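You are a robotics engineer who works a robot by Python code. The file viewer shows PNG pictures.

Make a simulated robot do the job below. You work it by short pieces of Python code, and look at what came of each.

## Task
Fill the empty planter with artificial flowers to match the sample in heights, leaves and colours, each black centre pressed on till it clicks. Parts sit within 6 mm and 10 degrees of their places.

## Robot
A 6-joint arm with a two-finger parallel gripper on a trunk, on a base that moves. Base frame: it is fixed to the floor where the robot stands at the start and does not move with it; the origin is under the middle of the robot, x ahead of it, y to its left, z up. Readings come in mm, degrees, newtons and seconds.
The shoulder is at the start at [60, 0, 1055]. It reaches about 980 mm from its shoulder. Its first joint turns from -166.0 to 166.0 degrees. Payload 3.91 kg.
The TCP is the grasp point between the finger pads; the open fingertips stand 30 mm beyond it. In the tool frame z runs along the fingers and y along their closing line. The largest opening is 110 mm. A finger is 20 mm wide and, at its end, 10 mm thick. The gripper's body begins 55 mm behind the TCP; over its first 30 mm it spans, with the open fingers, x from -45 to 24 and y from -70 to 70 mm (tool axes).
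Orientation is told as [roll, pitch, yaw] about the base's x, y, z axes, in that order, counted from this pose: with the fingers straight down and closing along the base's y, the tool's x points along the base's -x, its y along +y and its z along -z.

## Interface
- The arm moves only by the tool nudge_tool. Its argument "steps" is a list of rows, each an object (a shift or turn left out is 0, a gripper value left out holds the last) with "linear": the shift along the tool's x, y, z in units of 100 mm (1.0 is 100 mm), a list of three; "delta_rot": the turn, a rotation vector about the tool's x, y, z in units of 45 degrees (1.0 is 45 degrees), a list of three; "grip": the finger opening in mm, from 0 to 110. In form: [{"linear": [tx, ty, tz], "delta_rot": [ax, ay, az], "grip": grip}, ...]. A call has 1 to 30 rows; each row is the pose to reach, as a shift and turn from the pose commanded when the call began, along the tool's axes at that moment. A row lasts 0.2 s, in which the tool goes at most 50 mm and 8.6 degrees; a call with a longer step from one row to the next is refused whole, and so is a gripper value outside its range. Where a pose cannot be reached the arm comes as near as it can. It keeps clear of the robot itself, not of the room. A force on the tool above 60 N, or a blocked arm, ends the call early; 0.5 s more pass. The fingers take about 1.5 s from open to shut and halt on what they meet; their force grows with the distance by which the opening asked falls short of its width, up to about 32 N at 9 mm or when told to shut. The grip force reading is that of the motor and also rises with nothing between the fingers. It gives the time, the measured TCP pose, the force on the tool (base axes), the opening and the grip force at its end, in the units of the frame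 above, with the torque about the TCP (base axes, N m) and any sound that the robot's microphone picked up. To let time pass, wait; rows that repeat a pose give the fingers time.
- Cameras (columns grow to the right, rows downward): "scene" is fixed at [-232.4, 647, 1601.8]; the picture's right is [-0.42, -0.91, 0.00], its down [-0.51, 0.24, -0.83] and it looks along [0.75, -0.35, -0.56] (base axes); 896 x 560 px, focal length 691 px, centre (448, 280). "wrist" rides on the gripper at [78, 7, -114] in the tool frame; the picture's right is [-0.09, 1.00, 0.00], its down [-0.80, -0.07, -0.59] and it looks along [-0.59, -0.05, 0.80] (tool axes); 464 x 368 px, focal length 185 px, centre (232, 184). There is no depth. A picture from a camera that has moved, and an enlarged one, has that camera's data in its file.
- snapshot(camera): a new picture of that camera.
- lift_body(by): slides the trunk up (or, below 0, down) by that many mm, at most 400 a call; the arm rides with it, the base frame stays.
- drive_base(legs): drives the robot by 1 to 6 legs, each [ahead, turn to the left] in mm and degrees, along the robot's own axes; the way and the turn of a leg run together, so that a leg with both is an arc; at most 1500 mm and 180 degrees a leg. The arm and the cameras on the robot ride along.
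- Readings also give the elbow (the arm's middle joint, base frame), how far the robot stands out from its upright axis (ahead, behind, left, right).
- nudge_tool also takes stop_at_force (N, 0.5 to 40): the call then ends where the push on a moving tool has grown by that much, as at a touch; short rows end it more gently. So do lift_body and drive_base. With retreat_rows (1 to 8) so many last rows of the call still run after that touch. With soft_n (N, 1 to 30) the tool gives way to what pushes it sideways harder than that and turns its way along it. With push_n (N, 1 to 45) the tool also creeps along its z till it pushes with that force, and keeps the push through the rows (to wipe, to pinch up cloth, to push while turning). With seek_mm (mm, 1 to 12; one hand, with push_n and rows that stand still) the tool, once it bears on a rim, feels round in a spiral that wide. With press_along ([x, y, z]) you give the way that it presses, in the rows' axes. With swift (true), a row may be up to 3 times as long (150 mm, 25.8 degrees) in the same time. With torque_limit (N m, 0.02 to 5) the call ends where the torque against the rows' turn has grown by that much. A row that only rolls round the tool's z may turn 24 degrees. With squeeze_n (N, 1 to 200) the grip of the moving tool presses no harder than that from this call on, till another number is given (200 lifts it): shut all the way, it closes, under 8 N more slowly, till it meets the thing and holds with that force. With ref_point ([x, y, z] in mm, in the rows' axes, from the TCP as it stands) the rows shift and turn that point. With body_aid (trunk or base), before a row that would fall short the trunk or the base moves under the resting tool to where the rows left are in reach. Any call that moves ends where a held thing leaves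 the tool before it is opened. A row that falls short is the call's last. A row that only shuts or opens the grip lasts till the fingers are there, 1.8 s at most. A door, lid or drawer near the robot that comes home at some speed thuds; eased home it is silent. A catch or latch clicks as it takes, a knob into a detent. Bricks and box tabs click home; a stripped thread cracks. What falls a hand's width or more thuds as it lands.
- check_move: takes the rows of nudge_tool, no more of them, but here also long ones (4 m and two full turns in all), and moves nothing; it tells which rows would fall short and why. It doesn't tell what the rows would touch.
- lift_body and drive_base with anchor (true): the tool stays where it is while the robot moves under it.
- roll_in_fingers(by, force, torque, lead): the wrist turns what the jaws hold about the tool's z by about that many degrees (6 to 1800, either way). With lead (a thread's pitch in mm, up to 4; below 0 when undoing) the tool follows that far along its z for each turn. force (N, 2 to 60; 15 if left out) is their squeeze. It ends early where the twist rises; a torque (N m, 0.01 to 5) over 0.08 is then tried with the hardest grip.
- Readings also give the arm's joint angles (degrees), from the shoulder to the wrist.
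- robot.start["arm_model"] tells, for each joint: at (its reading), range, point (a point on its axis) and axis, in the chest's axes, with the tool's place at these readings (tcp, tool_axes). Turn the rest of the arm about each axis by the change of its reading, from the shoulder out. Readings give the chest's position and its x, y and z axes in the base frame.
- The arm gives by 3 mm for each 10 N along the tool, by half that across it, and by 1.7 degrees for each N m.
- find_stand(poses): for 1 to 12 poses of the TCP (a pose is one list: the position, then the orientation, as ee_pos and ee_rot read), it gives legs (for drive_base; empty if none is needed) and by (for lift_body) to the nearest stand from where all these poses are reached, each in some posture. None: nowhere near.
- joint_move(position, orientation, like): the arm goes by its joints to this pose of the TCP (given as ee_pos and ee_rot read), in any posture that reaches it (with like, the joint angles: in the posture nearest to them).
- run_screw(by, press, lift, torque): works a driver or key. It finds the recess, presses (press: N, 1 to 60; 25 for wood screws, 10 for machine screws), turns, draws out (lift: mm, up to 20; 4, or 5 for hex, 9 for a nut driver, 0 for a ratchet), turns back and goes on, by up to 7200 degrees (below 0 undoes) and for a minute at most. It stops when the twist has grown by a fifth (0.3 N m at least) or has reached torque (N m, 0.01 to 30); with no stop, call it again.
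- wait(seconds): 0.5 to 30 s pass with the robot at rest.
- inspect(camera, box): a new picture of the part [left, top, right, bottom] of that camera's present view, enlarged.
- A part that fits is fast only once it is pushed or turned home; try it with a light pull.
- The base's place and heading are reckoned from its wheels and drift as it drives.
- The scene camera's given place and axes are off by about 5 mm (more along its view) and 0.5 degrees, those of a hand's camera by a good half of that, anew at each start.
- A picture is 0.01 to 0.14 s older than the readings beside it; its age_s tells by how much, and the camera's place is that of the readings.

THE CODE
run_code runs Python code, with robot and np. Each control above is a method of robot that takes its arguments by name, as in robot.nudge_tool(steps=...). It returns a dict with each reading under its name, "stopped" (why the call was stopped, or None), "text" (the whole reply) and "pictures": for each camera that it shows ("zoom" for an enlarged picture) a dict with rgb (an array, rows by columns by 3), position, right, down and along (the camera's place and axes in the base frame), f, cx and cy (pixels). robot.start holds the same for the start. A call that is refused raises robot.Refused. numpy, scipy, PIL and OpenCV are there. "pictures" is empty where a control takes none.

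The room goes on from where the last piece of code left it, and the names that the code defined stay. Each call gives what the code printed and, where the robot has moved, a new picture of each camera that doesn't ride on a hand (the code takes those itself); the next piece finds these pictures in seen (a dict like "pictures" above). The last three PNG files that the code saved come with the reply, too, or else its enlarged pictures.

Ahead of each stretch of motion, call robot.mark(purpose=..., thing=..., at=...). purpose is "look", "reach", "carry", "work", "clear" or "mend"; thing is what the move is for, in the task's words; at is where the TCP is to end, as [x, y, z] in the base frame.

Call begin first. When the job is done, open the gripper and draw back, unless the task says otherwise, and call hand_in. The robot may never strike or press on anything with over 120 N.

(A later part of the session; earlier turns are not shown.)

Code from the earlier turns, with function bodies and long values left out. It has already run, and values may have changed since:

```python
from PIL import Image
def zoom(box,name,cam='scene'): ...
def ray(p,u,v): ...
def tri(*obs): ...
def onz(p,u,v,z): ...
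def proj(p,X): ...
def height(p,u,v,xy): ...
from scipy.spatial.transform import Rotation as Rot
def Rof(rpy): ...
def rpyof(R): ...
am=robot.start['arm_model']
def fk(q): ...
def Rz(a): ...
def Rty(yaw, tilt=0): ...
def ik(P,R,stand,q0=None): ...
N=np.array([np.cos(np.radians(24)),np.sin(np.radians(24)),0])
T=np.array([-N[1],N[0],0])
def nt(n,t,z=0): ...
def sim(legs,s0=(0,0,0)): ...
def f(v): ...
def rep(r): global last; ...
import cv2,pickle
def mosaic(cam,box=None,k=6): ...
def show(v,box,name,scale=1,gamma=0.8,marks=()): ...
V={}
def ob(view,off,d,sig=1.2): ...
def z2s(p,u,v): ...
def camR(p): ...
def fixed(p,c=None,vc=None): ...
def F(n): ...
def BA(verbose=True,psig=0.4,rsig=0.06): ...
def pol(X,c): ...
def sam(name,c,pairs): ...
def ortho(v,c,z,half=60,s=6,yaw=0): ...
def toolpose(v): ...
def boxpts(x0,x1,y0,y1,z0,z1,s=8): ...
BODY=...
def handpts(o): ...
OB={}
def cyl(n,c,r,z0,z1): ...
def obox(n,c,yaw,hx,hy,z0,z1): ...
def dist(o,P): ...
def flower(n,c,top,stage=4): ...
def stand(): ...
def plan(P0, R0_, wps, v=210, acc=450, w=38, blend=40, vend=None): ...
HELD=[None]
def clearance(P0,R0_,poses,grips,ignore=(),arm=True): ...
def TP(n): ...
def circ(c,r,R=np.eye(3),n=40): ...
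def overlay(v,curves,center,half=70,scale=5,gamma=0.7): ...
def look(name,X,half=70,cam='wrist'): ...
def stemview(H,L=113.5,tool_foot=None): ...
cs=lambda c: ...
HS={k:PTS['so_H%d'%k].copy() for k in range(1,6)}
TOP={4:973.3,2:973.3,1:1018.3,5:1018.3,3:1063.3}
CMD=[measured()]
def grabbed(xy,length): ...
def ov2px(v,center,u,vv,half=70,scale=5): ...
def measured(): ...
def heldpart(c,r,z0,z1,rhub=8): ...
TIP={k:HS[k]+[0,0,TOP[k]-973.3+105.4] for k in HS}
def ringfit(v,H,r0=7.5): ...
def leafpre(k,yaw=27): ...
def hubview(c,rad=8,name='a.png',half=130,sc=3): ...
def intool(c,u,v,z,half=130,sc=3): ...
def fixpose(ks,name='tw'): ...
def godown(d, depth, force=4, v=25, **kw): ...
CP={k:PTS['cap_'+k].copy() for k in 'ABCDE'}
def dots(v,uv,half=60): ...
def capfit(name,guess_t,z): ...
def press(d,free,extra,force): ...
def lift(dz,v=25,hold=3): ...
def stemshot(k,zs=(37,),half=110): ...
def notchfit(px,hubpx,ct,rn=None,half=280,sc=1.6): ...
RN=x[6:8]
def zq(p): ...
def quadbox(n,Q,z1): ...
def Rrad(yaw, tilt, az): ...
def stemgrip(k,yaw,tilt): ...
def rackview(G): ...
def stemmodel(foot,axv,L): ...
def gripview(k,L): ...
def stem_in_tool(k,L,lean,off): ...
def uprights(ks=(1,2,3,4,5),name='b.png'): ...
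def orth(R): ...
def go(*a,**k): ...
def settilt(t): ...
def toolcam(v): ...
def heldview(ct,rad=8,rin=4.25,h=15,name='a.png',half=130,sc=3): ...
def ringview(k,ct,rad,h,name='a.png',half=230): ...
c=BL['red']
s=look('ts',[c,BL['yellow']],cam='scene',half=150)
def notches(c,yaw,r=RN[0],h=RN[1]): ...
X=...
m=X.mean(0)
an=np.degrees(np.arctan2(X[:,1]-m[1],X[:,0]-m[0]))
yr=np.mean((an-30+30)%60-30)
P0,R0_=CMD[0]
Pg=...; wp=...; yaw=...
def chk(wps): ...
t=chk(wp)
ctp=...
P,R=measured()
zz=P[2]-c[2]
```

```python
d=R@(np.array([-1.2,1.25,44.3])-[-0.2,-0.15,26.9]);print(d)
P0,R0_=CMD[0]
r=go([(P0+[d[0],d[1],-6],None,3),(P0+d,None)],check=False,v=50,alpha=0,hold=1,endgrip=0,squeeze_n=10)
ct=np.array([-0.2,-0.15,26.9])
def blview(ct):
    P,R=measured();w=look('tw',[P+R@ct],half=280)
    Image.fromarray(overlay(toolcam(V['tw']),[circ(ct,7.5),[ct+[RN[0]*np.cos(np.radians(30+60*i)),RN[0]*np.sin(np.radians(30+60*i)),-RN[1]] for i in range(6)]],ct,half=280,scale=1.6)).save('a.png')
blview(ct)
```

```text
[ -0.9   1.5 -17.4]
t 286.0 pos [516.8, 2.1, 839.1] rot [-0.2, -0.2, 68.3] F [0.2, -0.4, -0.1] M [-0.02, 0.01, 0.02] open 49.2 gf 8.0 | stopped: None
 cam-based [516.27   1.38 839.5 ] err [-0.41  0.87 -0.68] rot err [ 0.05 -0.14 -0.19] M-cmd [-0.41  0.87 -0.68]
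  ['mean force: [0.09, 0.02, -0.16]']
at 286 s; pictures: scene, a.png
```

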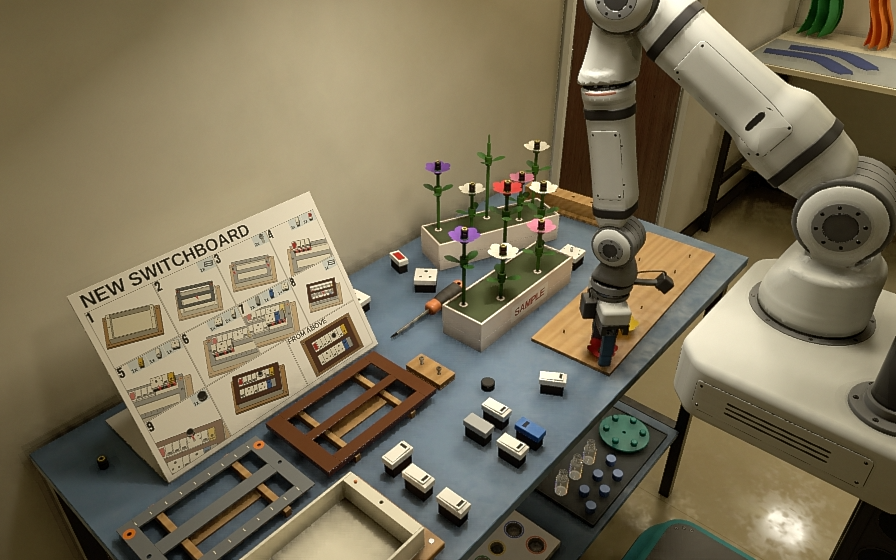

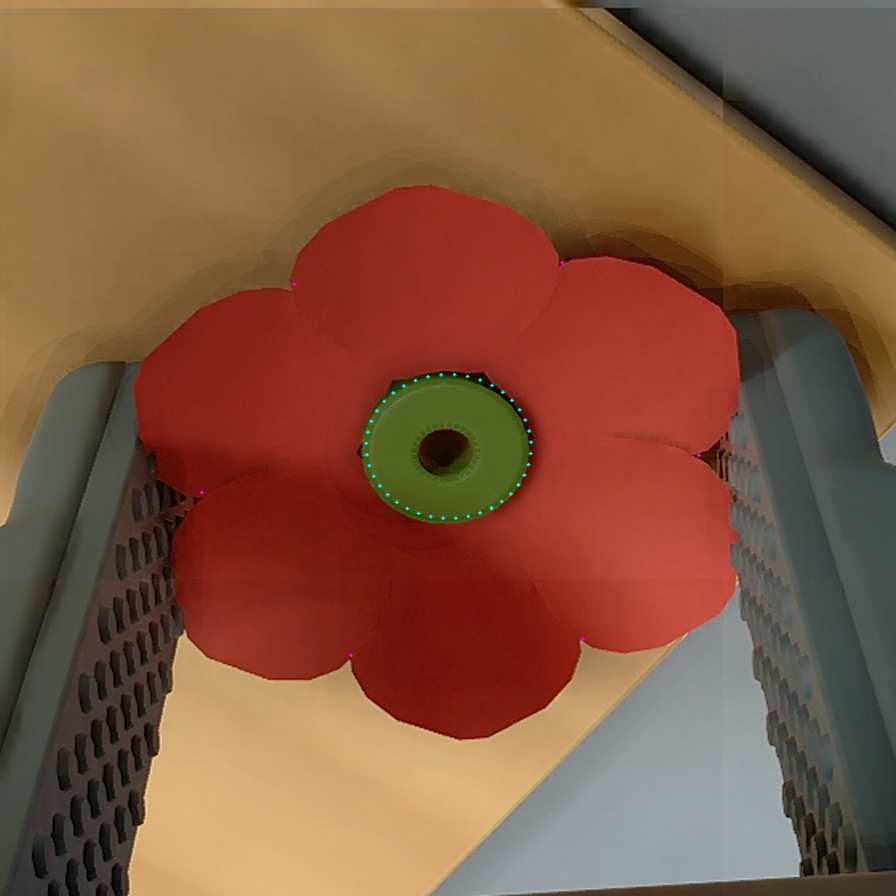

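```python
x=notchfit([(292,288),(560,265),(700,456),(582,641),(351,658),(199,497)],(446,452),ct,RN)
ct=np.array([-0.25,-0.3,26.2]);HELD[0]=np.vstack([circ(ct+[0,0,-8],28,n=24),circ(ct+[0,0,10],7.5,n=12),circ(ct+[0,0,2],17,n=12)]);del OB['Bred']
Rp=Rty(74.3);Pp=TIP[3]+[0,0,4]-Rp@(ct+[0,0,10]);P0,R0_=CMD[0];print(Pp)
wp=[(P0+[8,0,70],None,30),(np.r_[620,-15,1095],Rty(71),80),(np.r_[860,-10,Pp[2]+25],Rp,50),(Pp+[0,0,14],Rp,12),(Pp,Rp)]
robot.mark(purpose='carry',thing='red blossom',at=(Pp-[0,0,23]).round(0).tolist())
r=go(wp,ignore=('table','board','peg'),minclear=2,hold=1)
bot=ringview(3,ct,7.5,10,half=270)
```

```text
[0.0, -0.27, 26.13, 0.31, 0.42, -0.23] rms 0.44
[ 966.3    3.  1094.4]
rows 20 clear [('f3:tip', 5), ('f3:stem', 19), ('Byellow', 33), ('f3:leaf', 51), ('s_red:blossom', 53)] ik err 0.0 elbow 54..145 j6 -61..-35
t 290.2 pos [967.3, 2.0, 1093.0] rot [0.3, -0.3, 74.2] F [0.5, -0.9, -0.2] M [0.0, 0.01, 0.02] open 49.2 gf 8.0 | stopped: None
 cam-based [ 967.35    2.5  1094.24] err [ 1.04 -0.45 -0.13] rot err [ 0.25  0.21 -0.12] M-cmd [ 0.68 -0.29 -0.09]
bottom - tip [ 0.9 -0.3  3.9]
at 290 s; pictures: scene, a.png
```

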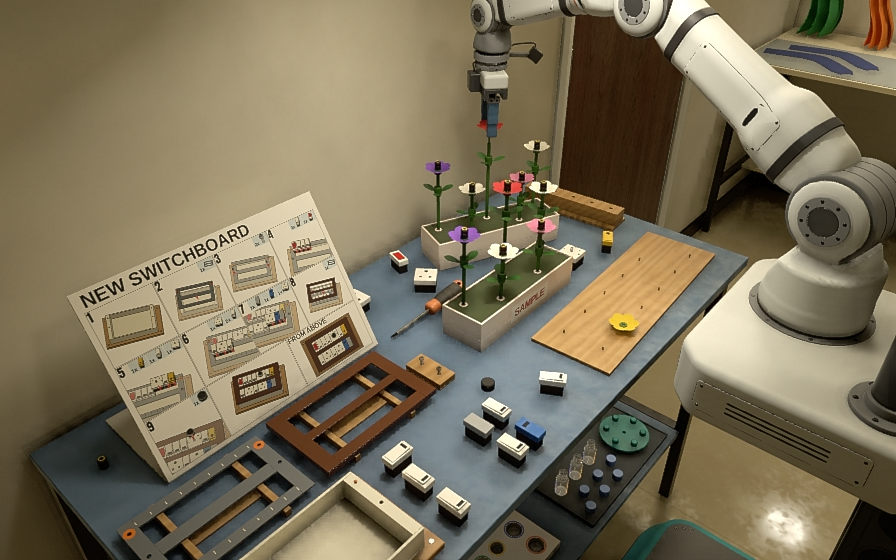

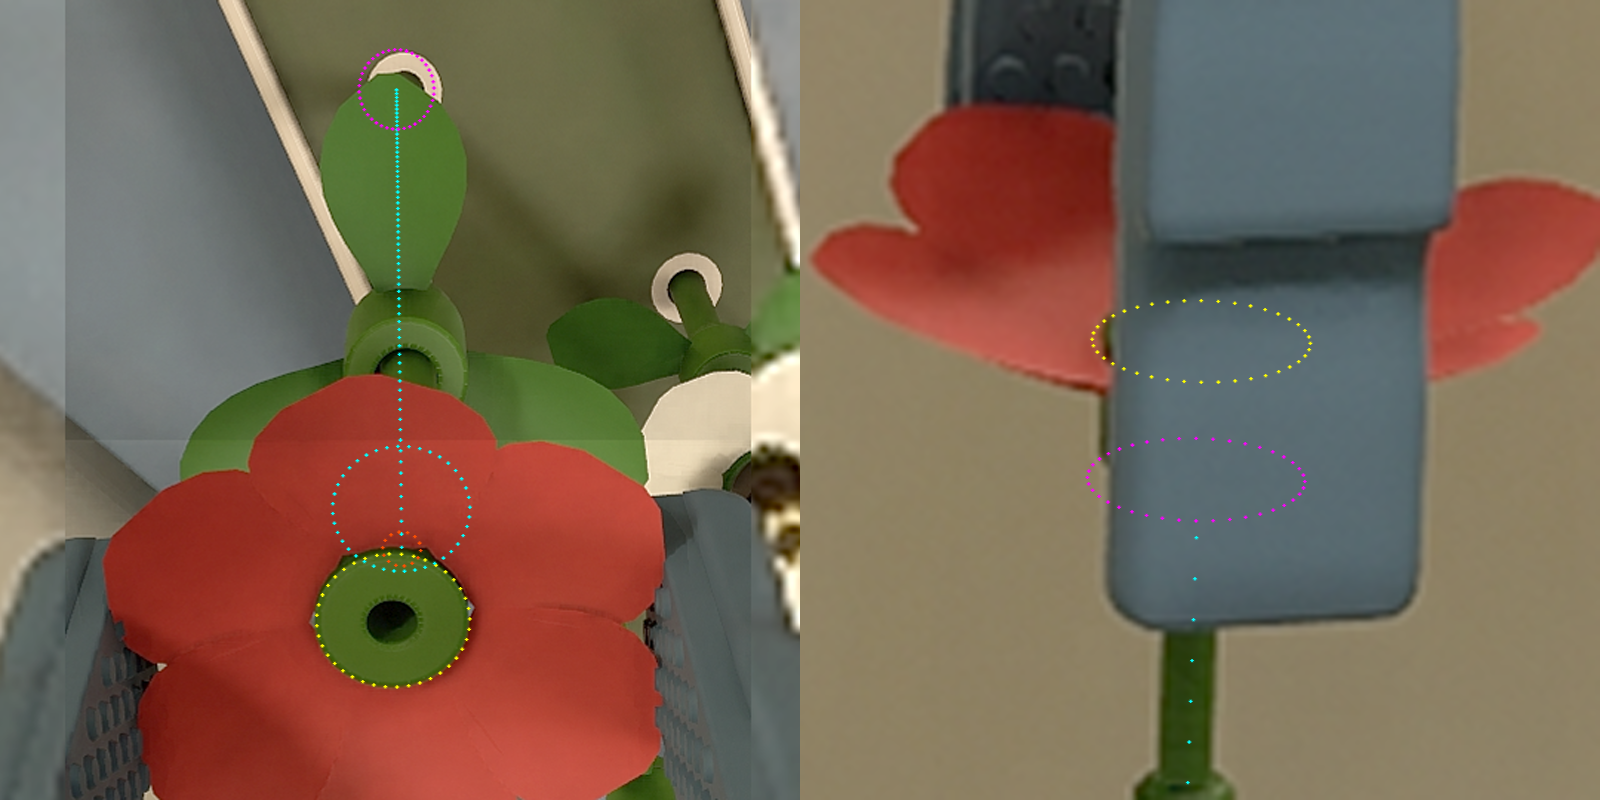

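```python
Pt,Rt_=fixpose((3,4,2))
tc=toolcam(V['tw']);tt=lambda X:(np.array(X)-Pt)@Rt_
print('bottom-tip',Pt+Rt_@(ct+[0,0,10])-TIP[3])
hb=HS[3]+[0,0,147]
a=overlay(tc,[tt(circ(hb,8)),tt(circ(hb,4.25)),tt(circ(hb,3.5))],tt(hb),half=70,scale=6,gamma=.5)
s=look('ts',[TIP[3]+[0,0,10]],cam='scene',half=140)
b=overlay(s,[[TIP[3]-[0,0,z] for z in range(0,40,3)],[Pt+Rt_@(ct+[RN[0]*np.cos(np.radians(30+60*i)),RN[0]*np.sin(np.radians(30+60*i)),-RN[1]]) for i in range(6)]],TIP[3]+[0,0,5],half=105,scale=4)
Image.fromarray(np.hstack([a,b])).save('a.png')
```

```text
[([-1.19, 1.07], 33), None, ([-1.48, 1.14], 47)]
bottom-tip [ 2.3 -1.   4.5]
at 290 s; pictures: a.png
```

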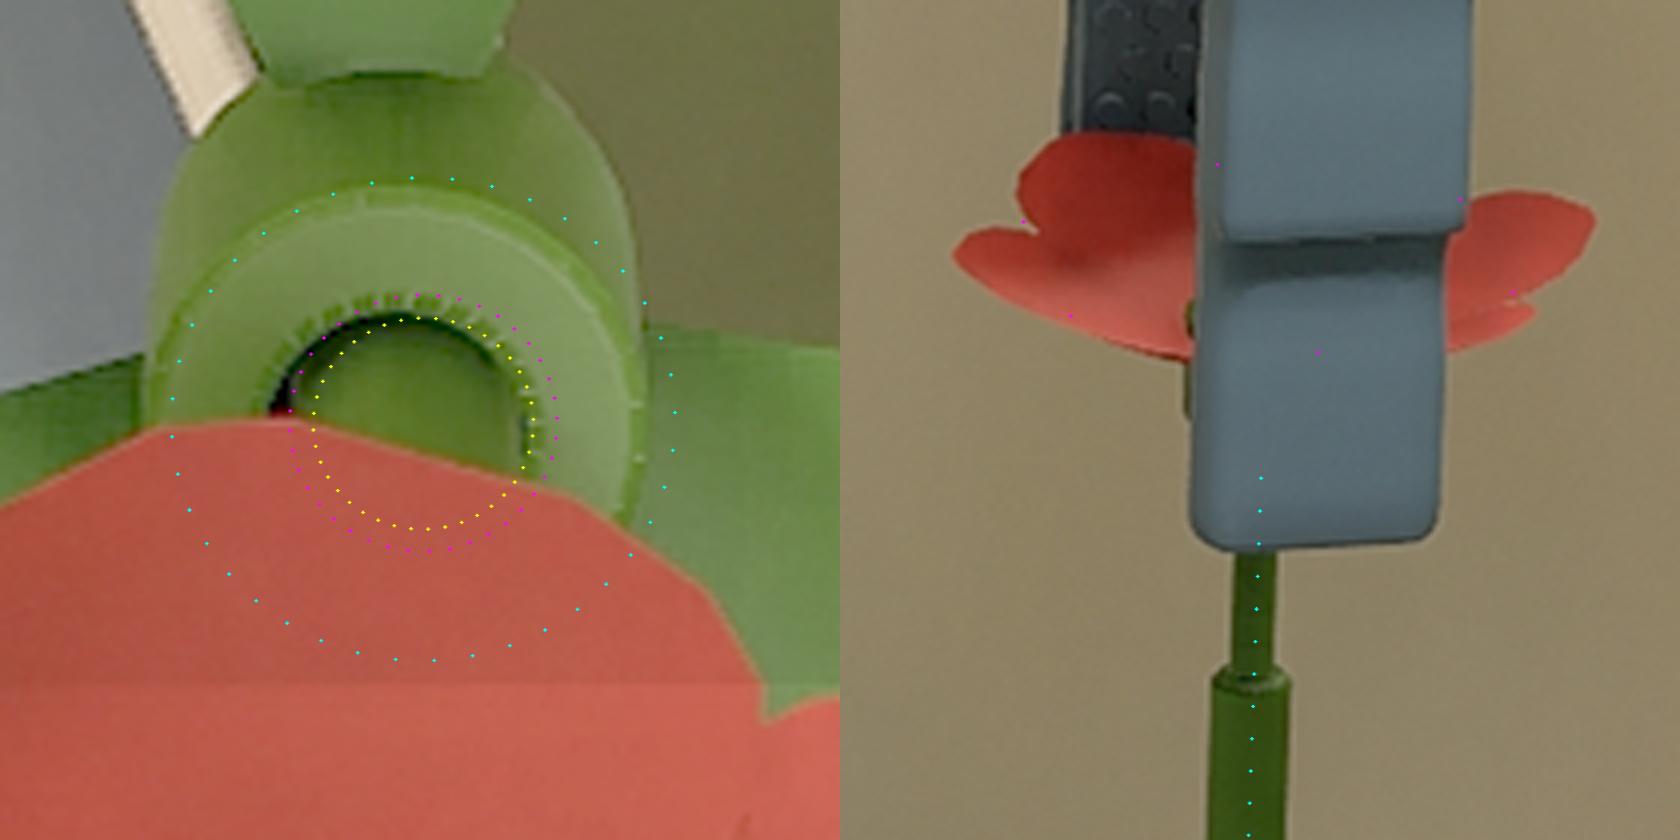

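```python
r=godown(np.array([-1.35,1.35,0]),24,force=2.5,v=20)
P,R=measured();print('hub top - soil',P+R@ct-HS[3])
blview(ct)
Image.fromarray(stemshot(3)).save('b.png')
```

```text
t 292.4 pos [965.8, 4.3, 1070.5] rot [0.3, -0.3, 74.2] F [-0.1, -0.1, 0.3] M [-0.05, 0.02, 0.03] open 49.2 gf 8.3 | stopped: stopped in row 7: the force on the tool changed by as much as was asked; the commanded pose now lies on the row's line, as far along as the tool got
 cam-based [ 965.27    4.56 1071.58] err [-0.06  0.41  1.25] rot err [ 0.14  0.06 -0.04] M-cmd [0. 0. 0.]
  ["stopped in row 7: the force on the tool changed by as much as was asked; the commanded pose now lies on the row's line, as far along as the tool got"]
hub top - soil [ -1.1   1.7 186.6]
at 292 s; pictures: scene, a.png, b.png
```

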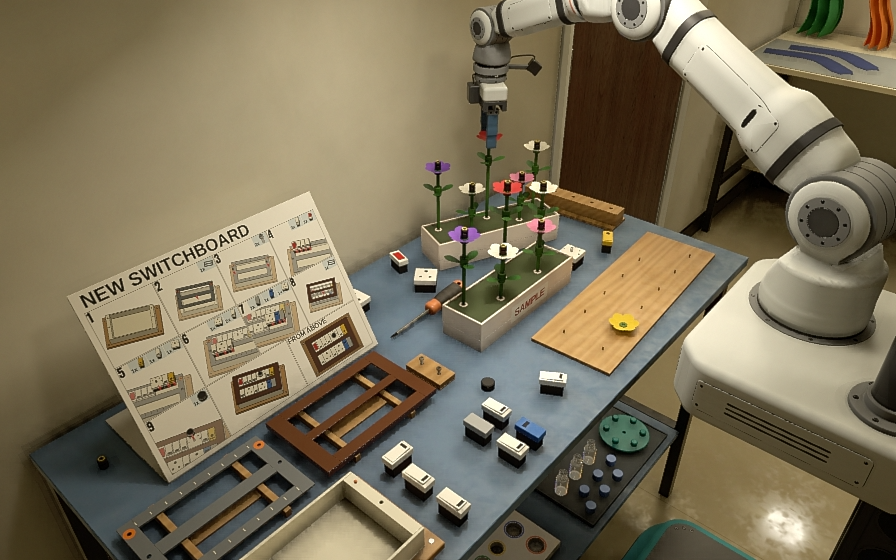

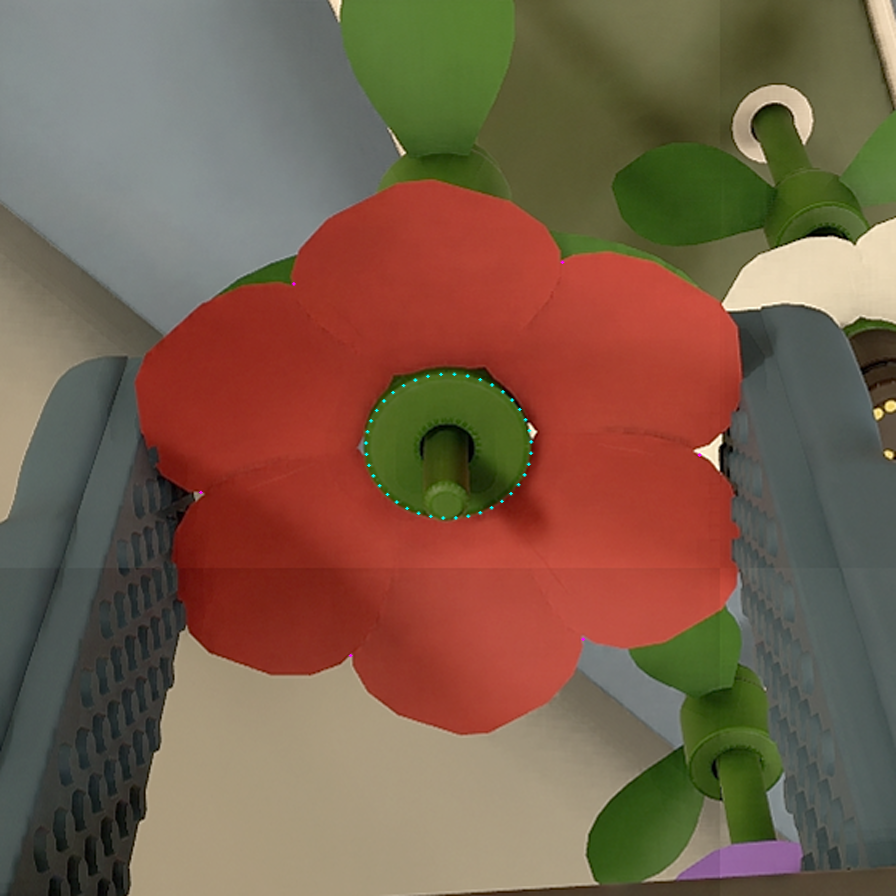

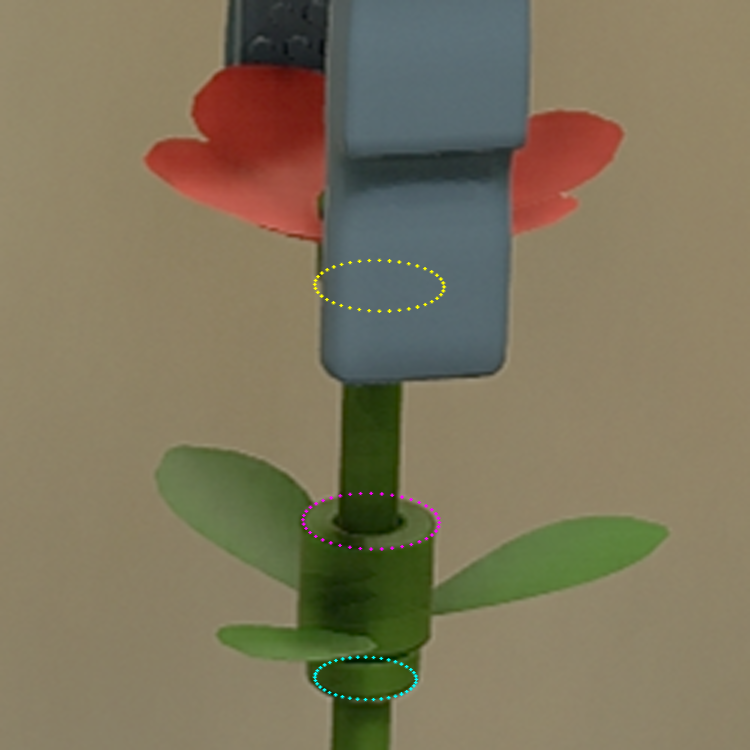

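```python
sc=dict(robot.snapshot(camera='scene')['pictures']['scene'],cam='scene');q=fixed(sc)
for z in(0,200,300,450):
    print(z,[ (np.round([X@N,X@T]).tolist()) for X in [onz(q,u,v,z) for u,v in [(602,559),(655,521),(690,521),(762,553),(666,497),(760,559),(895,559)]]])
p=zoom([540,400,896,560],'a.png');p=zoom([20,380,220,520],'b.png')
print(robot.start['text'])
```

```text
0 [[469.0, -397.0], [423.0, -595.0], [351.0, -659.0], [166.0, -692.0], [438.0, -689.0], [163.0, -671.0], [-98.0, -905.0]]
200 [[416.0, -263.0], [375.0, -436.0], [313.0, -492.0], [151.0, -521.0], [389.0, -518.0], [148.0, -503.0], [-80.0, -707.0]]
300 [[389.0, -196.0], [352.0, -357.0], [293.0, -409.0], [143.0, -436.0], [364.0, -433.0], [141.0, -418.0], [-72.0, -609.0]]
450 [[349.0, -95.0], [316.0, -238.0], [265.0, -284.0], [131.0, -307.0], [327.0, -305.0], [129.0, -292.0], [-59.0, -460.0]]
a.png (560, 896, 3) 1738.8 -231.6 -144.7
b.png (560, 896, 3) 2763.4 1760.0 -400.0
clock: 0.0
ee_pos: [366.0, -315.2, 998.6]
ee_rot: [0.0, 0.1, 0.0]
force: [-0.5, 0.8, -0.2]
torque: [0.0, 0.01, -0.01]
opening: 110.1
grip_force: 0.0
joint angles: [45.8, 15.6, 0.0, 117.7, 0.0, 46.6, -45.8]
elbow: [160.1, -103.2, 1427.9]
trunk travel left (down, up): [-480.0, 130.0]
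robot x, y, heading: [-1.3, 1.1, 0.1]
stands out: [425.0, 260.0, 263.0, 385.0]
chest position: [-0.4, 0.1, 1055.4]
chest axes: [[1.0, 0.0001, -0.0001], [-0.0001, 1.0, 0.0], [0.0001, 0.0, 1.0]]
at 292 s; pictures: a.png, b.png
```

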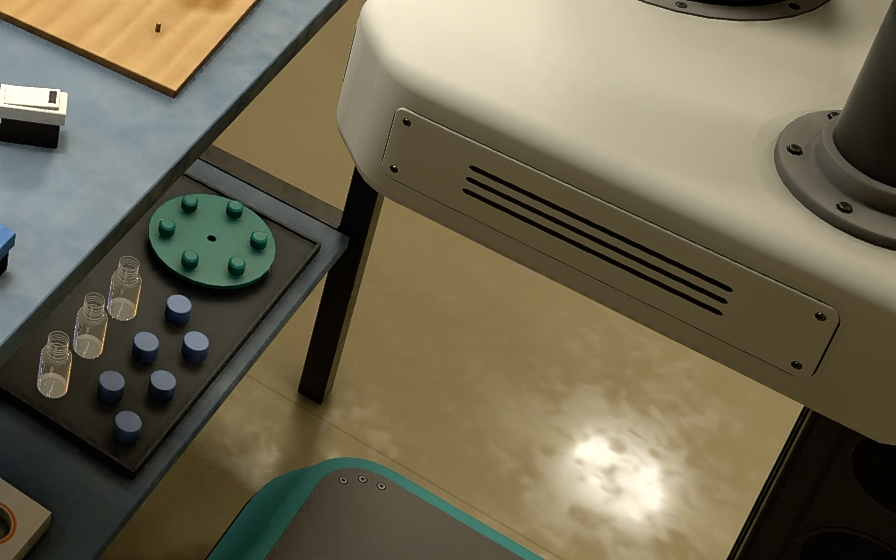

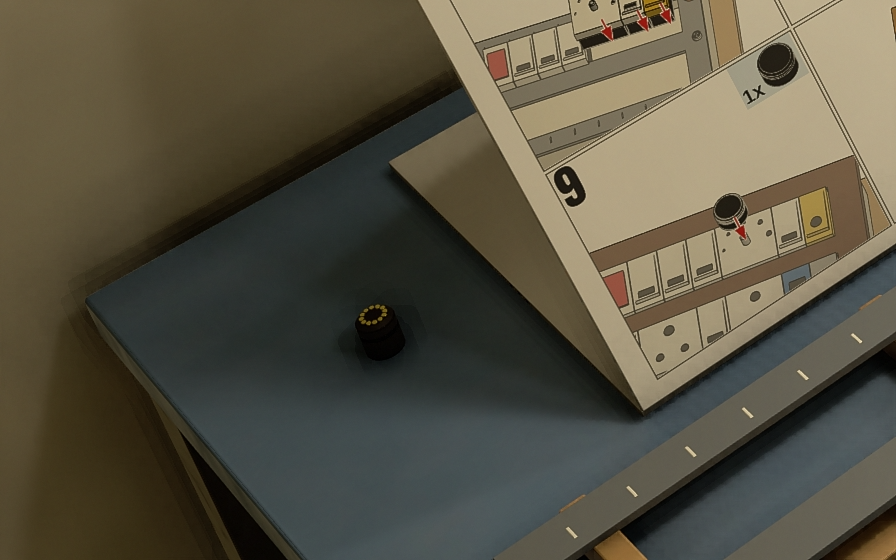

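```python
q=zq(p);ntof=lambda X:np.round([X@N,X@T,X[2]],1)
for nm,(u,v,z) in dict(corner=(643,413,796),plate=(390,164,797),E=(373,315,813.5),tcorner=(86,301,796)).items(): print(nm,ntof(onz(q,u,v,z)))
print({k:v for k,v in OB.items() if k.startswith('sign')},OB['wall'])
print(BODY.min(0),BODY.max(0))
for zlo in (-60,-85,-100,-120,-140,-170,-200,-250):
    m=(BODY[:,2]<=zlo+12)&(BODY[:,2]>zlo-12)
    if m.any(): print(zlo,BODY[m].min(0),BODY[m].max(0))
print(stand(),am)
```

```text
corner [792.7 450.9 796. ]
plate [981.7 454.  797. ]
E [892.3 498.9 813.5]
tcorner [999.2 564.5 796. ]
{'sign:0': ('b', array([717.4, 585.4]), array([[ 0.9, -0.4],
       [ 0.4,  0.9]]), 98.5, 212, 790, 829.25), 'sign:1': ('b', array([722.2, 587.5]), array([[ 0.9, -0.4],
       [ 0.4,  0.9]]), 86.25, 212, 790, 862.5), 'sign:2': ('b', array([727. , 589.7]), array([[ 0.9, -0.4],
       [ 0.4,  0.9]]), 74.0, 212, 790, 895.75), 'sign:3': ('b', array([731.8, 591.8]), array([[ 0.9, -0.4],
       [ 0.4,  0.9]]), 61.75, 212, 790, 929.0), 'sign:4': ('b', array([736.6, 594. ]), array([[ 0.9, -0.4],
       [ 0.4,  0.9]]), 49.5, 212, 790, 962.25), 'sign:5': ('b', array([741.4, 596.1]), array([[ 0.9, -0.4],
       [ 0.4,  0.9]]), 37.25, 212, 790, 995.5), 'sign:6': ('b', array([746.2, 598.2]), array([[ 0.9, -0.4],
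       [ 0.4,  0.9]]), 25.0, 212, 790, 1028.75), 'sign:7': ('b', array([751. , 600.4]), array([[ 0.9, -0.4],
       [ 0.4,  0.9]]), 12.75, 212, 790, 1062.0)} ('b', array([1041.4,  463.7]), array([[ 0.9, -0.4],
       [ 0.4,  0.9]]), 100, 2000, 0, 2500)
[ -52.  -70. -250.] [108.  70. -55.]
-60 [-45. -70. -70.] [ 24.  70. -55.]
-85 [-47.  -70.  -92.5] [ 26.   70.  -77.5]
-100 [ -47.   -70.  -109.3] [108.   70.  -92.5]
-120 [ -47.   -70.  -131.3] [ 108.    70.  -109.3]
-140 [ -42.   -42.  -148.8] [ 108.    42.  -128.3]
-170 [ -52.   -52.  -172.9] [  52.   52. -160.]
-200 [ -52.   -52.  -211.4] [  52.    52.  -198.6]
-250 [ -52.  -52. -250.] [  52.   52. -250.]
(219.4, -184.0, 24.8, 1182.4) {'at': [45.84, 15.64, 0.0, 117.73, 0.0, 46.63, -45.84], 'range': [[-164.0, 164.0], [-84.0, 118.0], [0.0, 0.0], [2.0, 147.0], [-164.0, 164.0], [-115.0, 115.0], [-172.0, 172.0]], 'point': [[59.9, 0.0, -159.8], [59.9, 0.0, 0.2], [82.5, -23.2, 115.7], [160.4, -103.4, 375.2], [238.4, -183.8, 321.4], [365.9, -315.0, 148.6], [365.9, -315.0, 78.6]], 'axis': [[0.0001, 0.0, -1.0], [0.7174, 0.6967, 0.0], [0.0, 0.0, 0.0], [0.7174, 0.6967, 0.0], [0.5065, -0.5215, -0.6866], [0.7173, 0.6967, 0.0], [0.0001, -0.0001, -1.0]], 'slides': [False, False, False, False, False, False, False], 'tcp': [365.9, -315.0, -56.4], 'tool_axes': [[-1.0, -0.0001, -0.0001], [-0.0001, 1.0, -0.0001], [0.0001, -0.0001, -1.0]]}
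at 292 s; pictures: none, as the robot has not moved
```

```python
b=robot.snapshot(camera='wrist')['pictures']['wrist'];im=(255*(b['rgb']/255.)**0.7).astype('uint8')
Image.fromarray(np.rot90(cv2.resize(im,None,fx=2.5,fy=2.5,interpolation=cv2.INTER_CUBIC),2)).save('a.png')
print([ (k,V[k]['cam'],np.round(V[k]['position']).tolist(),np.round(V[k]['along'],2).tolist(),V[k]['rgb'].shape) for k in V])
im=robot.start['pictures']['wrist']['rgb'];Image.fromarray(np.rot90(cv2.resize(im,None,fx=2,fy=2,interpolation=cv2.INTER_CUBIC),2)).save('b.png')
Image.fromarray(robot.start['pictures']['scene']['rgb']).save('c.png')
```

```text
[('w1', 'wrist', [610.0, -342.0, 1240.0], [0.56, 0.2, -0.8], (2208, 2784, 3)), ('s1', 'scene', [-232.0, 647.0, 1602.0], [0.75, -0.35, -0.56], (3360, 5376, 3)), ('w2', 'wrist', [850.0, -334.0, 1115.0], [0.55, 0.24, -0.8], (2208, 2784, 3)), ('w3', 'wrist', [851.0, -337.0, 1032.0], [0.55, 0.25, -0.8], (2208, 2784, 3)), ('w4', 'wrist', [858.0, -90.0, 1109.0], [0.54, 0.25, -0.8], (2208, 2784, 3)), ('s4', 'scene', [-232.0, 647.0, 1602.0], [0.75, -0.35, -0.56], (3360, 5376, 3)), ('tw', 'wrist', [937.0, -69.0, 1186.0], [0.21, 0.56, -0.8], (2208, 2784, 3)), ('ts', 'scene', [-232.0, 647.0, 1602.0], [0.75, -0.35, -0.56], (3360, 5376, 3)), ('w5', 'wrist', [638.0, -215.0, 971.0], [0.55, 0.22, -0.8], (2208, 2784, 3))]
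at 292 s; pictures: a.png, b.png, c.png
```

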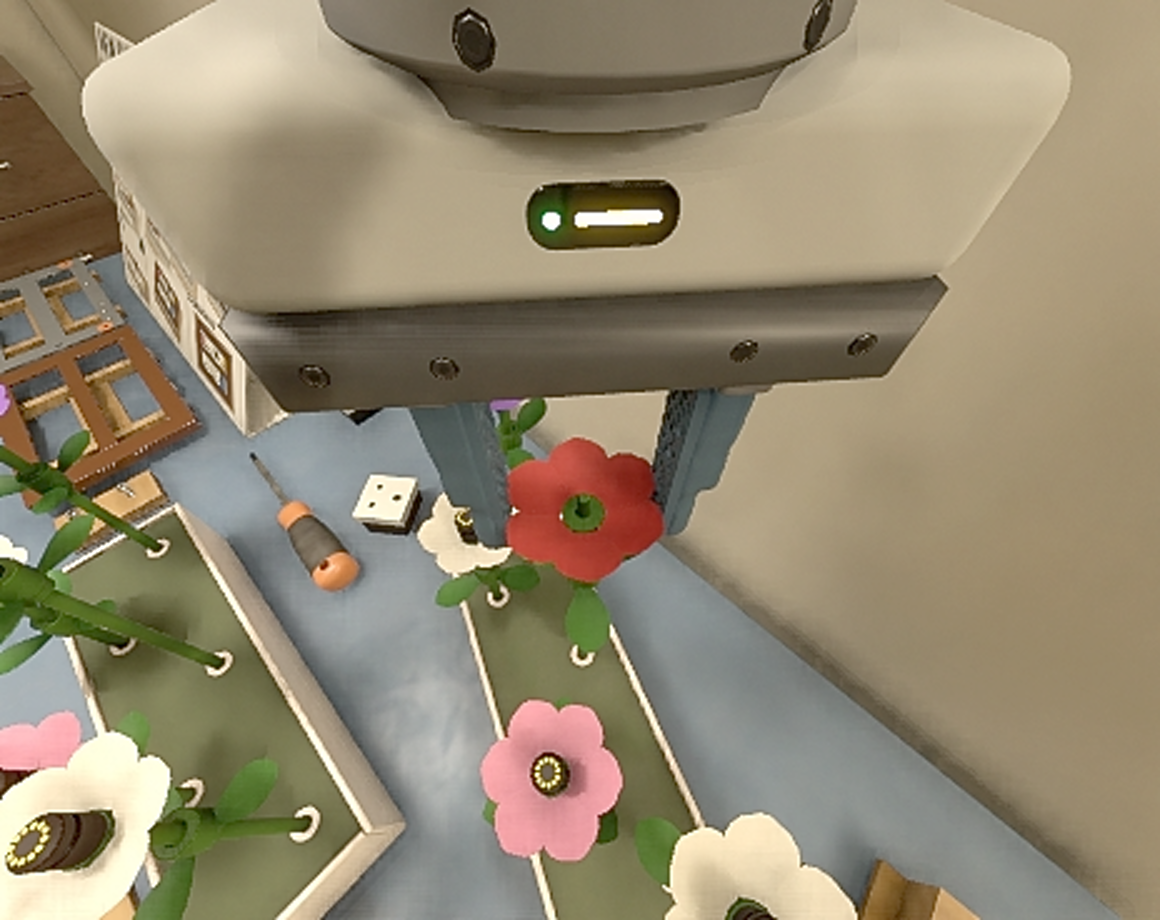

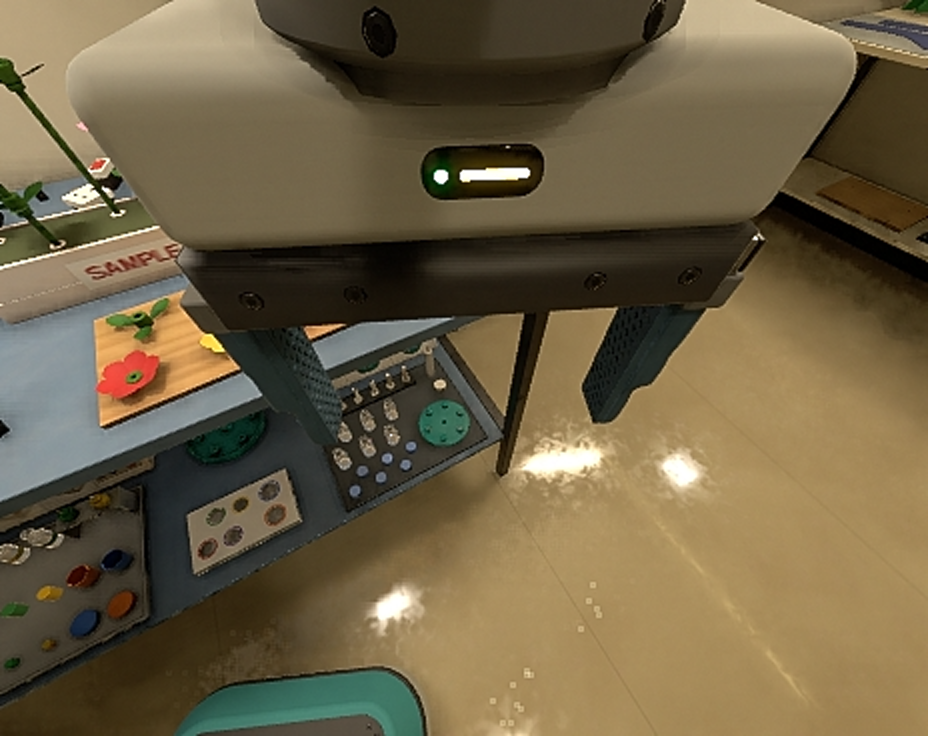

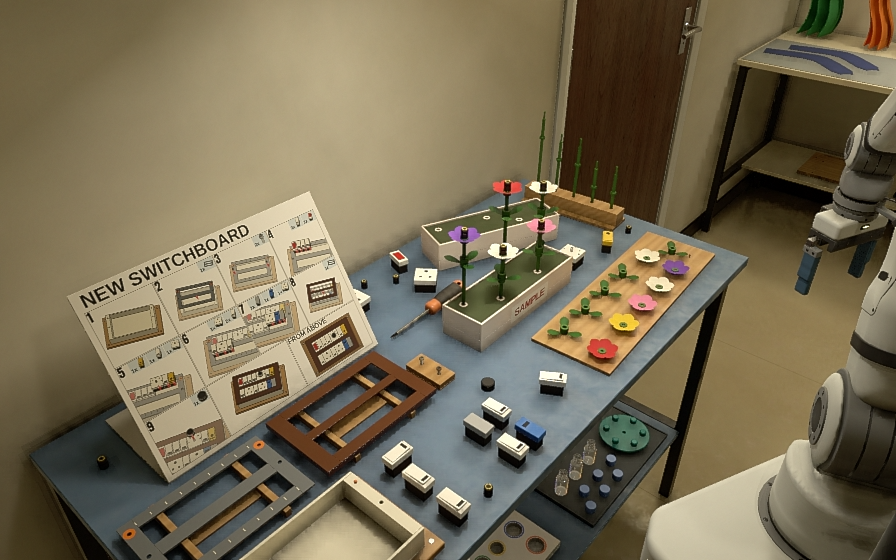

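```python
HELD[0]=None;flower('f3',HS[3],TOP[3],3)
P0,R0_=CMD[0];st=stand()
Ptr=np.r_[st[:2],0]+Rz(st[2])@[390,-110,0]+[0,0,1140];Rtr=Rty(st[2]);print(Ptr,ntof(Ptr))
wp=[(P0+[0,0,48],None,18),(np.r_[860,-40,1135],Rty(60),60),(Ptr,Rtr)]
go(wp,pregrip=60,grip=24,gfrom=6,dry=True);chk(wp)
print(ik(Ptr,Rtr,st)[0])
s0=st[:3]
for legs in ([[-55,45],[25,44.2],[590,0],[45,-75],[30,-15]],[[-60,50],[30,39.2],[590,0],[55,-80],[25,-10]],[[-70,60],[30,29.2],[580,0],[70,-80],[20,-10]]):
    o=sim(legs,s0);print([ (np.round([o[i,:2]@N[:2],o[i,:2]@T[:2],o[i,2]]).tolist(),round(o[i-39:i+1,3].max())) for i in range(39,len(o),40)])
cE=CP['E']
for yaw,tilt in((-66,10),(-66,12),(-56,12),(-50,15),(-66,15)):
    Rg=Rty(yaw,tilt);Pg=cE-Rg@[0,0,22.5];hp=np.vstack([BODY,handpts(24)])@Rg.T+Pg
    stE=(*nt(135,370)[:2],24,1183);q_,e,pts=ik(Pg,Rg,stE)
    print(yaw,tilt,'sign',round(min(dist(OB[k],hp).min() for k in OB if k.startswith('sign')),1),'wall',round(dist(OB['wall'],hp).min()),q_.round(),round(e,1))
```

```text
[ 619.6 -120.3 1140. ] [ 517.1 -361.9 1140. ]
rows 14 clear [('f3:blossom', -1), ('f3:stem', 23), ('f3:tip', 25), ('f3:leaf', 37), ('wall', 73)] ik err 0.0 elbow 53..132 j6 -61..-18
every row is in reach
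[ 18.4   3.1   0.  131.9   0.   45.  -18.4]
[([76.0, -279.0, 70.0], 412), ([86.0, -256.0, 114.0], 406), ([86.0, 334.0, 114.0], 349), ([111.0, 367.0, 39.0], 425), ([141.0, 371.0, 24.0], 408)]
[([73.0, -283.0, 75.0], 412), ([83.0, -255.0, 114.0], 401), ([83.0, 335.0, 114.0], 346), ([116.0, 374.0, 34.0], 425), ([141.0, 376.0, 24.0], 402)]
[([68.0, -292.0, 85.0], 413), ([76.0, -263.0, 114.0], 388), ([76.0, 317.0, 114.0], 339), ([117.0, 367.0, 34.0], 422), ([137.0, 368.0, 24.0], 403)]
-66 10 sign 13.0 wall 77 [-14.  78.   0.  49. -12.  56. 110.] 0.0
-66 12 sign 16.0 wall 77 [-14.  79.   0.  48. -14.  57. 112.] 0.0
-56 12 sign 5.0 wall 73 [-14.  77.   0.  51. -15.  53. 103.] 0.0
-50 15 sign 4.3 wall 73 [-15.  76.   0.  53. -19.  52. 101.] 0.0
-66 15 sign 20.5 wall 77 [-15.  80.   0.  46. -17.  59. 114.] 0.0
at 292 s; pictures: scene
```

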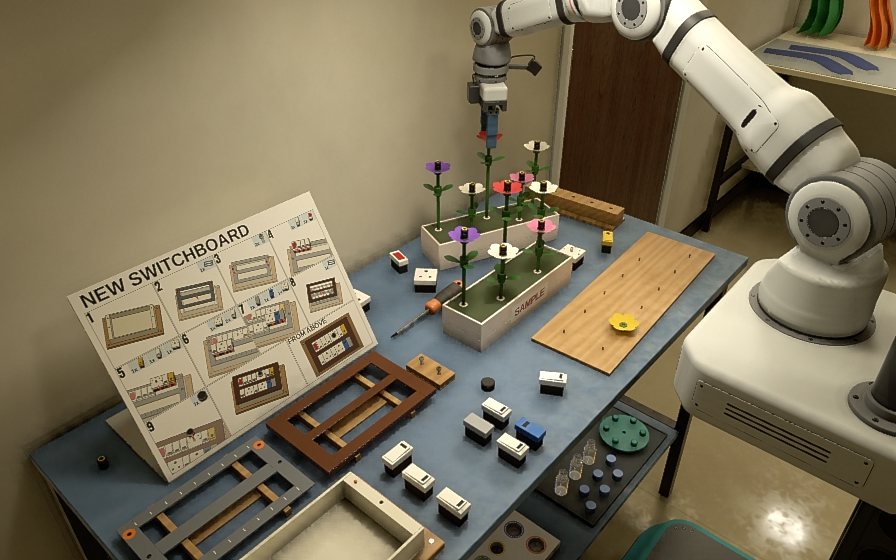

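```python
robot.mark(purpose='clear',thing='red blossom',at=Ptr.round(0).tolist())
r=go([],endgrip=60)
r=go(wp,grip=24,gfrom=6,ignore=('f3:blossom',))
uprights()
print(r['text'])
```

```text
t 292.9 pos [965.4, 4.5, 1070.2] rot [0.3, -0.3, 74.2] F [0.2, -0.4, -0.6] M [0.02, -0.01, 0.03] open 60.0 gf 0.0 | stopped: None
 cam-based [ 964.55    3.8  1070.43] err [-0.78 -0.34 -1.06] rot err [ 0.14 -0.01 -0.11] M-cmd [-0.78 -0.34 -1.06]
  ['mean force: [-0.24, 0.05, 0.54]']
rows 14 clear [('f3:stem', 23), ('f3:tip', 25), ('f3:leaf', 37), ('wall', 73), ('f2:cap', 77)] ik err 0.0 elbow 54..132 j6 -61..-18
t 296.3 pos [618.3, -119.8, 1139.4] rot [0.0, -0.1, 25.1] F [0.3, -0.5, -0.1] M [-0.04, -0.02, 0.02] open 30.7 gf 0.1 | stopped: None
 cam-based [ 618.59 -120.57 1140.01] err [-0.99 -0.3   0.01] rot err [ 0.05 -0.12  0.18] M-cmd [-0.64 -0.2   0.01]
clock: 296.3
ee_pos: [618.3, -119.8, 1139.4]
ee_rot: [0.0, -0.1, 25.1]
force: [0.3, -0.5, -0.1]
torque: [-0.04, -0.02, 0.02]
opening: 30.7
grip_force: 0.1
joint angles: [18.6, 3.0, 0.0, 132.2, 0.1, 44.7, -18.8]
elbow: [333.2, -152.8, 1576.6]
joints allow a turn about the tool's z of: [190.0, -150.0]
trunk travel left (down, up): [-608.0, 2.0]
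robot x, y, heading: [221.0, -184.6, 24.8]
stands out: [445.0, 260.0, 263.0, 263.0]
chest position: [219.5, -184.0, 1182.4]
chest axes: [[0.907, 0.4212, -0.0002], [-0.4212, 0.907, 0.0], [0.0002, 0.0001, 1.0]]
at 296 s; pictures: scene, b.png
```

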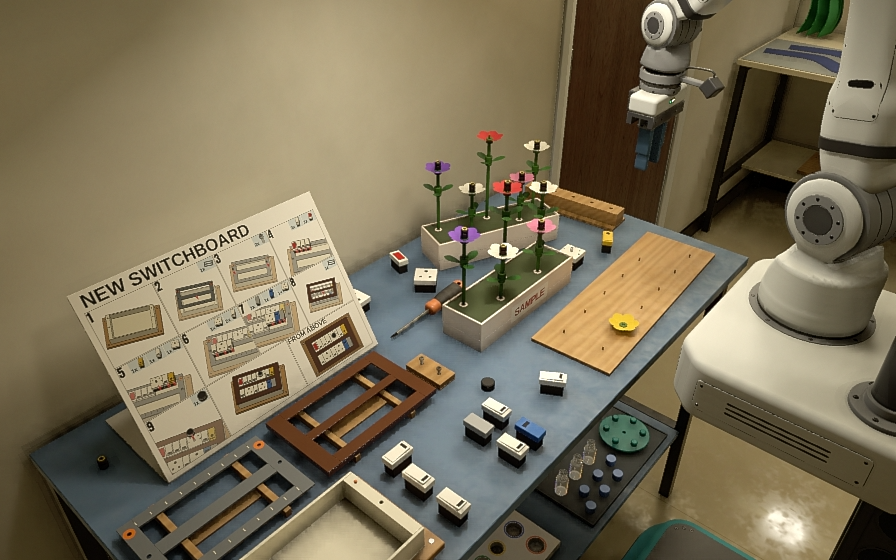

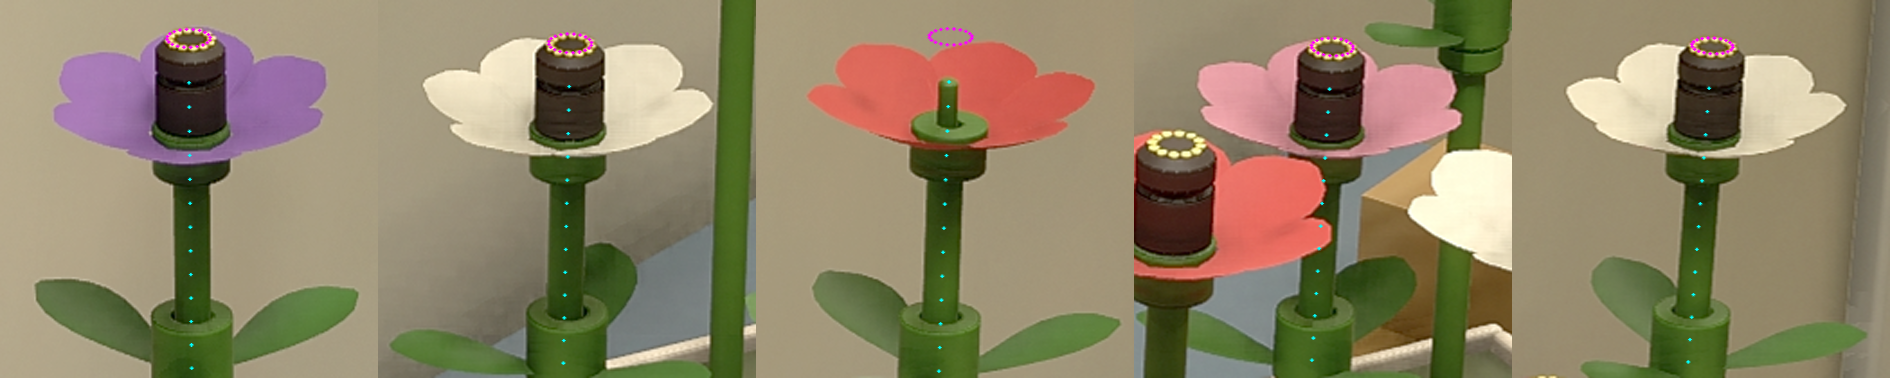

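```python
V['ref']=mosaic('wrist',[0,0,464,368])
TILT=13;RgE=Rty(-66,TILT);PgE=cE-RgE@[0,0,22.5]
robot.mark(purpose='reach',thing='black centre',at=PgE.round(0).tolist())
r=rep(robot.drive_base(legs=[[-60,50],[30,39.2]]));print(r['text'])
st=stand();print(st,ntof(np.r_[st[:2],0]))
b=robot.snapshot(camera='wrist')['pictures']['wrist'];im=(255*(b['rgb']/255.)**0.7).astype('uint8').copy()
im=cv2.resize(im,None,fx=2.5,fy=2.5,interpolation=cv2.INTER_CUBIC)
for n_ in(-200,100,350,440):
    for t_ in range(0,801,100):
        X=nt(n_,t_,0)
        if (X-b['position'])@b['along']>50: u=proj(b,X)*2.5;cv2.circle(im,(int(u[0]),int(u[1])),3,(255,0,255),-1)
Image.fromarray(np.rot90(im,2)).save('a.png')
```

```text
t 301.7 pos [119.2, 202.8, 1140.3] rot [0.0, -0.3, 116.4] F [-1.0, -0.4, -0.2] M [-0.03, -0.02, -0.04] open 24.8 gf 0.0 | stopped: None
clock: 301.7
ee_pos: [119.2, 202.8, 1140.3]
ee_rot: [0.0, -0.3, 116.4]
force: [-1.0, -0.4, -0.2]
torque: [-0.03, -0.02, -0.04]
opening: 24.8
grip_force: 0.0
joint angles: [18.6, 3.0, 0.0, 132.1, 0.1, 44.7, -18.7]
elbow: [156.7, -80.3, 1578.7]
trunk travel left (down, up): [-608.0, 2.0]
robot x, y, heading: [192.5, -197.4, 116.3]
stands out: [444.0, 260.0, 263.0, 263.0]
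chest position: [192.4, -194.8, 1183.3]
chest axes: [[-0.4427, 0.8967, 0.0002], [-0.8967, -0.4427, -0.0004], [-0.0002, -0.0003, 1.0]]
(192.4, -194.8, 116.3, 1183.3) [  96.5 -256.2    0. ]
at 302 s; pictures: scene, a.png
```

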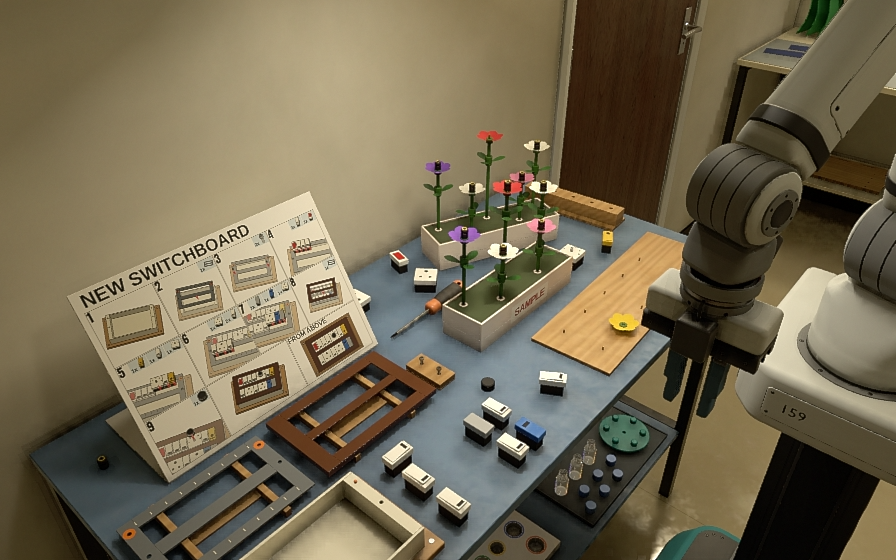

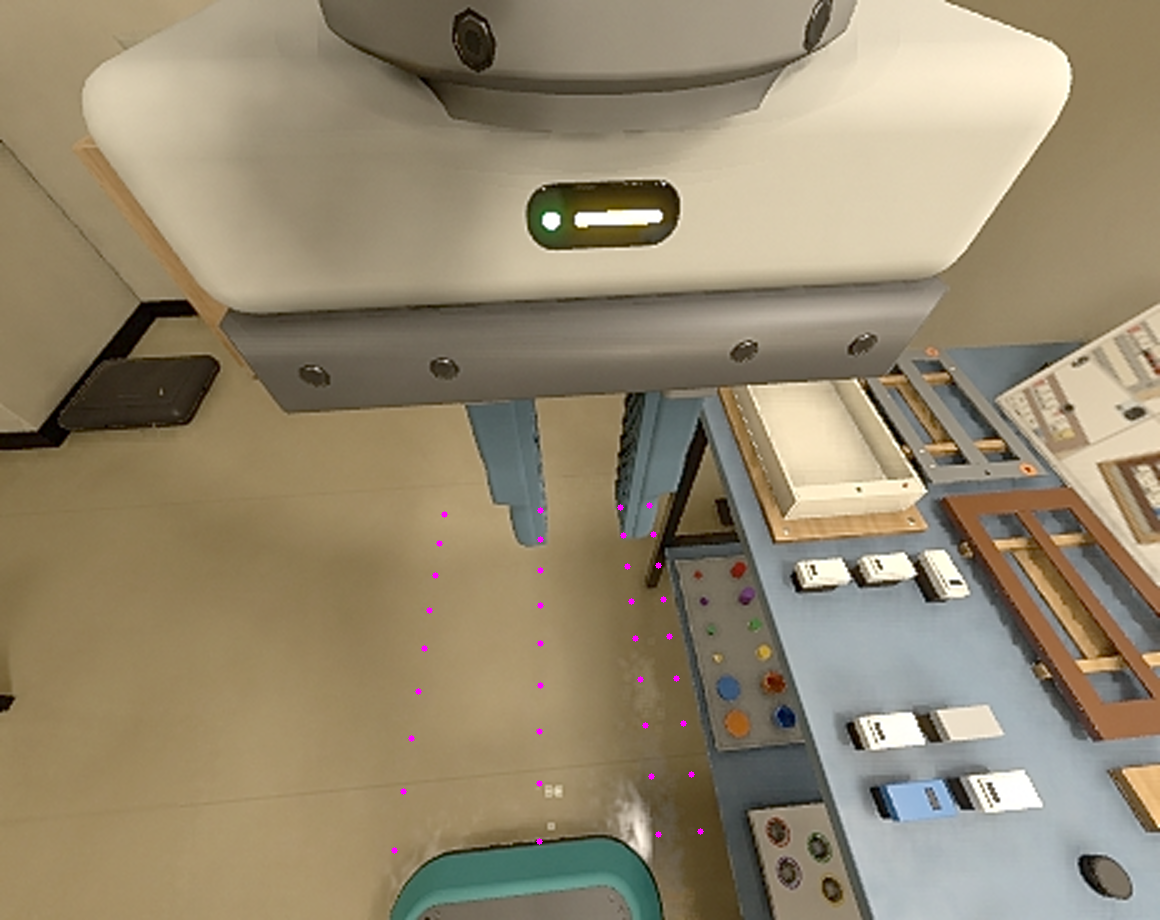

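```python
V['d1']=mosaic('wrist',[0,0,464,368]);w=F('d1');s=F('s4')
c0=nt(560,180)
A=ortho(w,c0,797,420,1.1,24);B=ortho(s,c0,797,420,1.1,24)
Image.fromarray(np.hstack([A,B])).save('a.png')
X=nt(430,540,0);Image.fromarray(np.rot90(overlay(w,[[nt(n_,t_,0) for n_ in(380,400,420,440,460) for t_ in (500,520,540,560)],[nt(440,t_,200) for t_ in range(200,560,20)]],X,half=200,scale=2.2),2)).save('b.png')
```

```text
at 302 s; pictures: a.png, b.png
```

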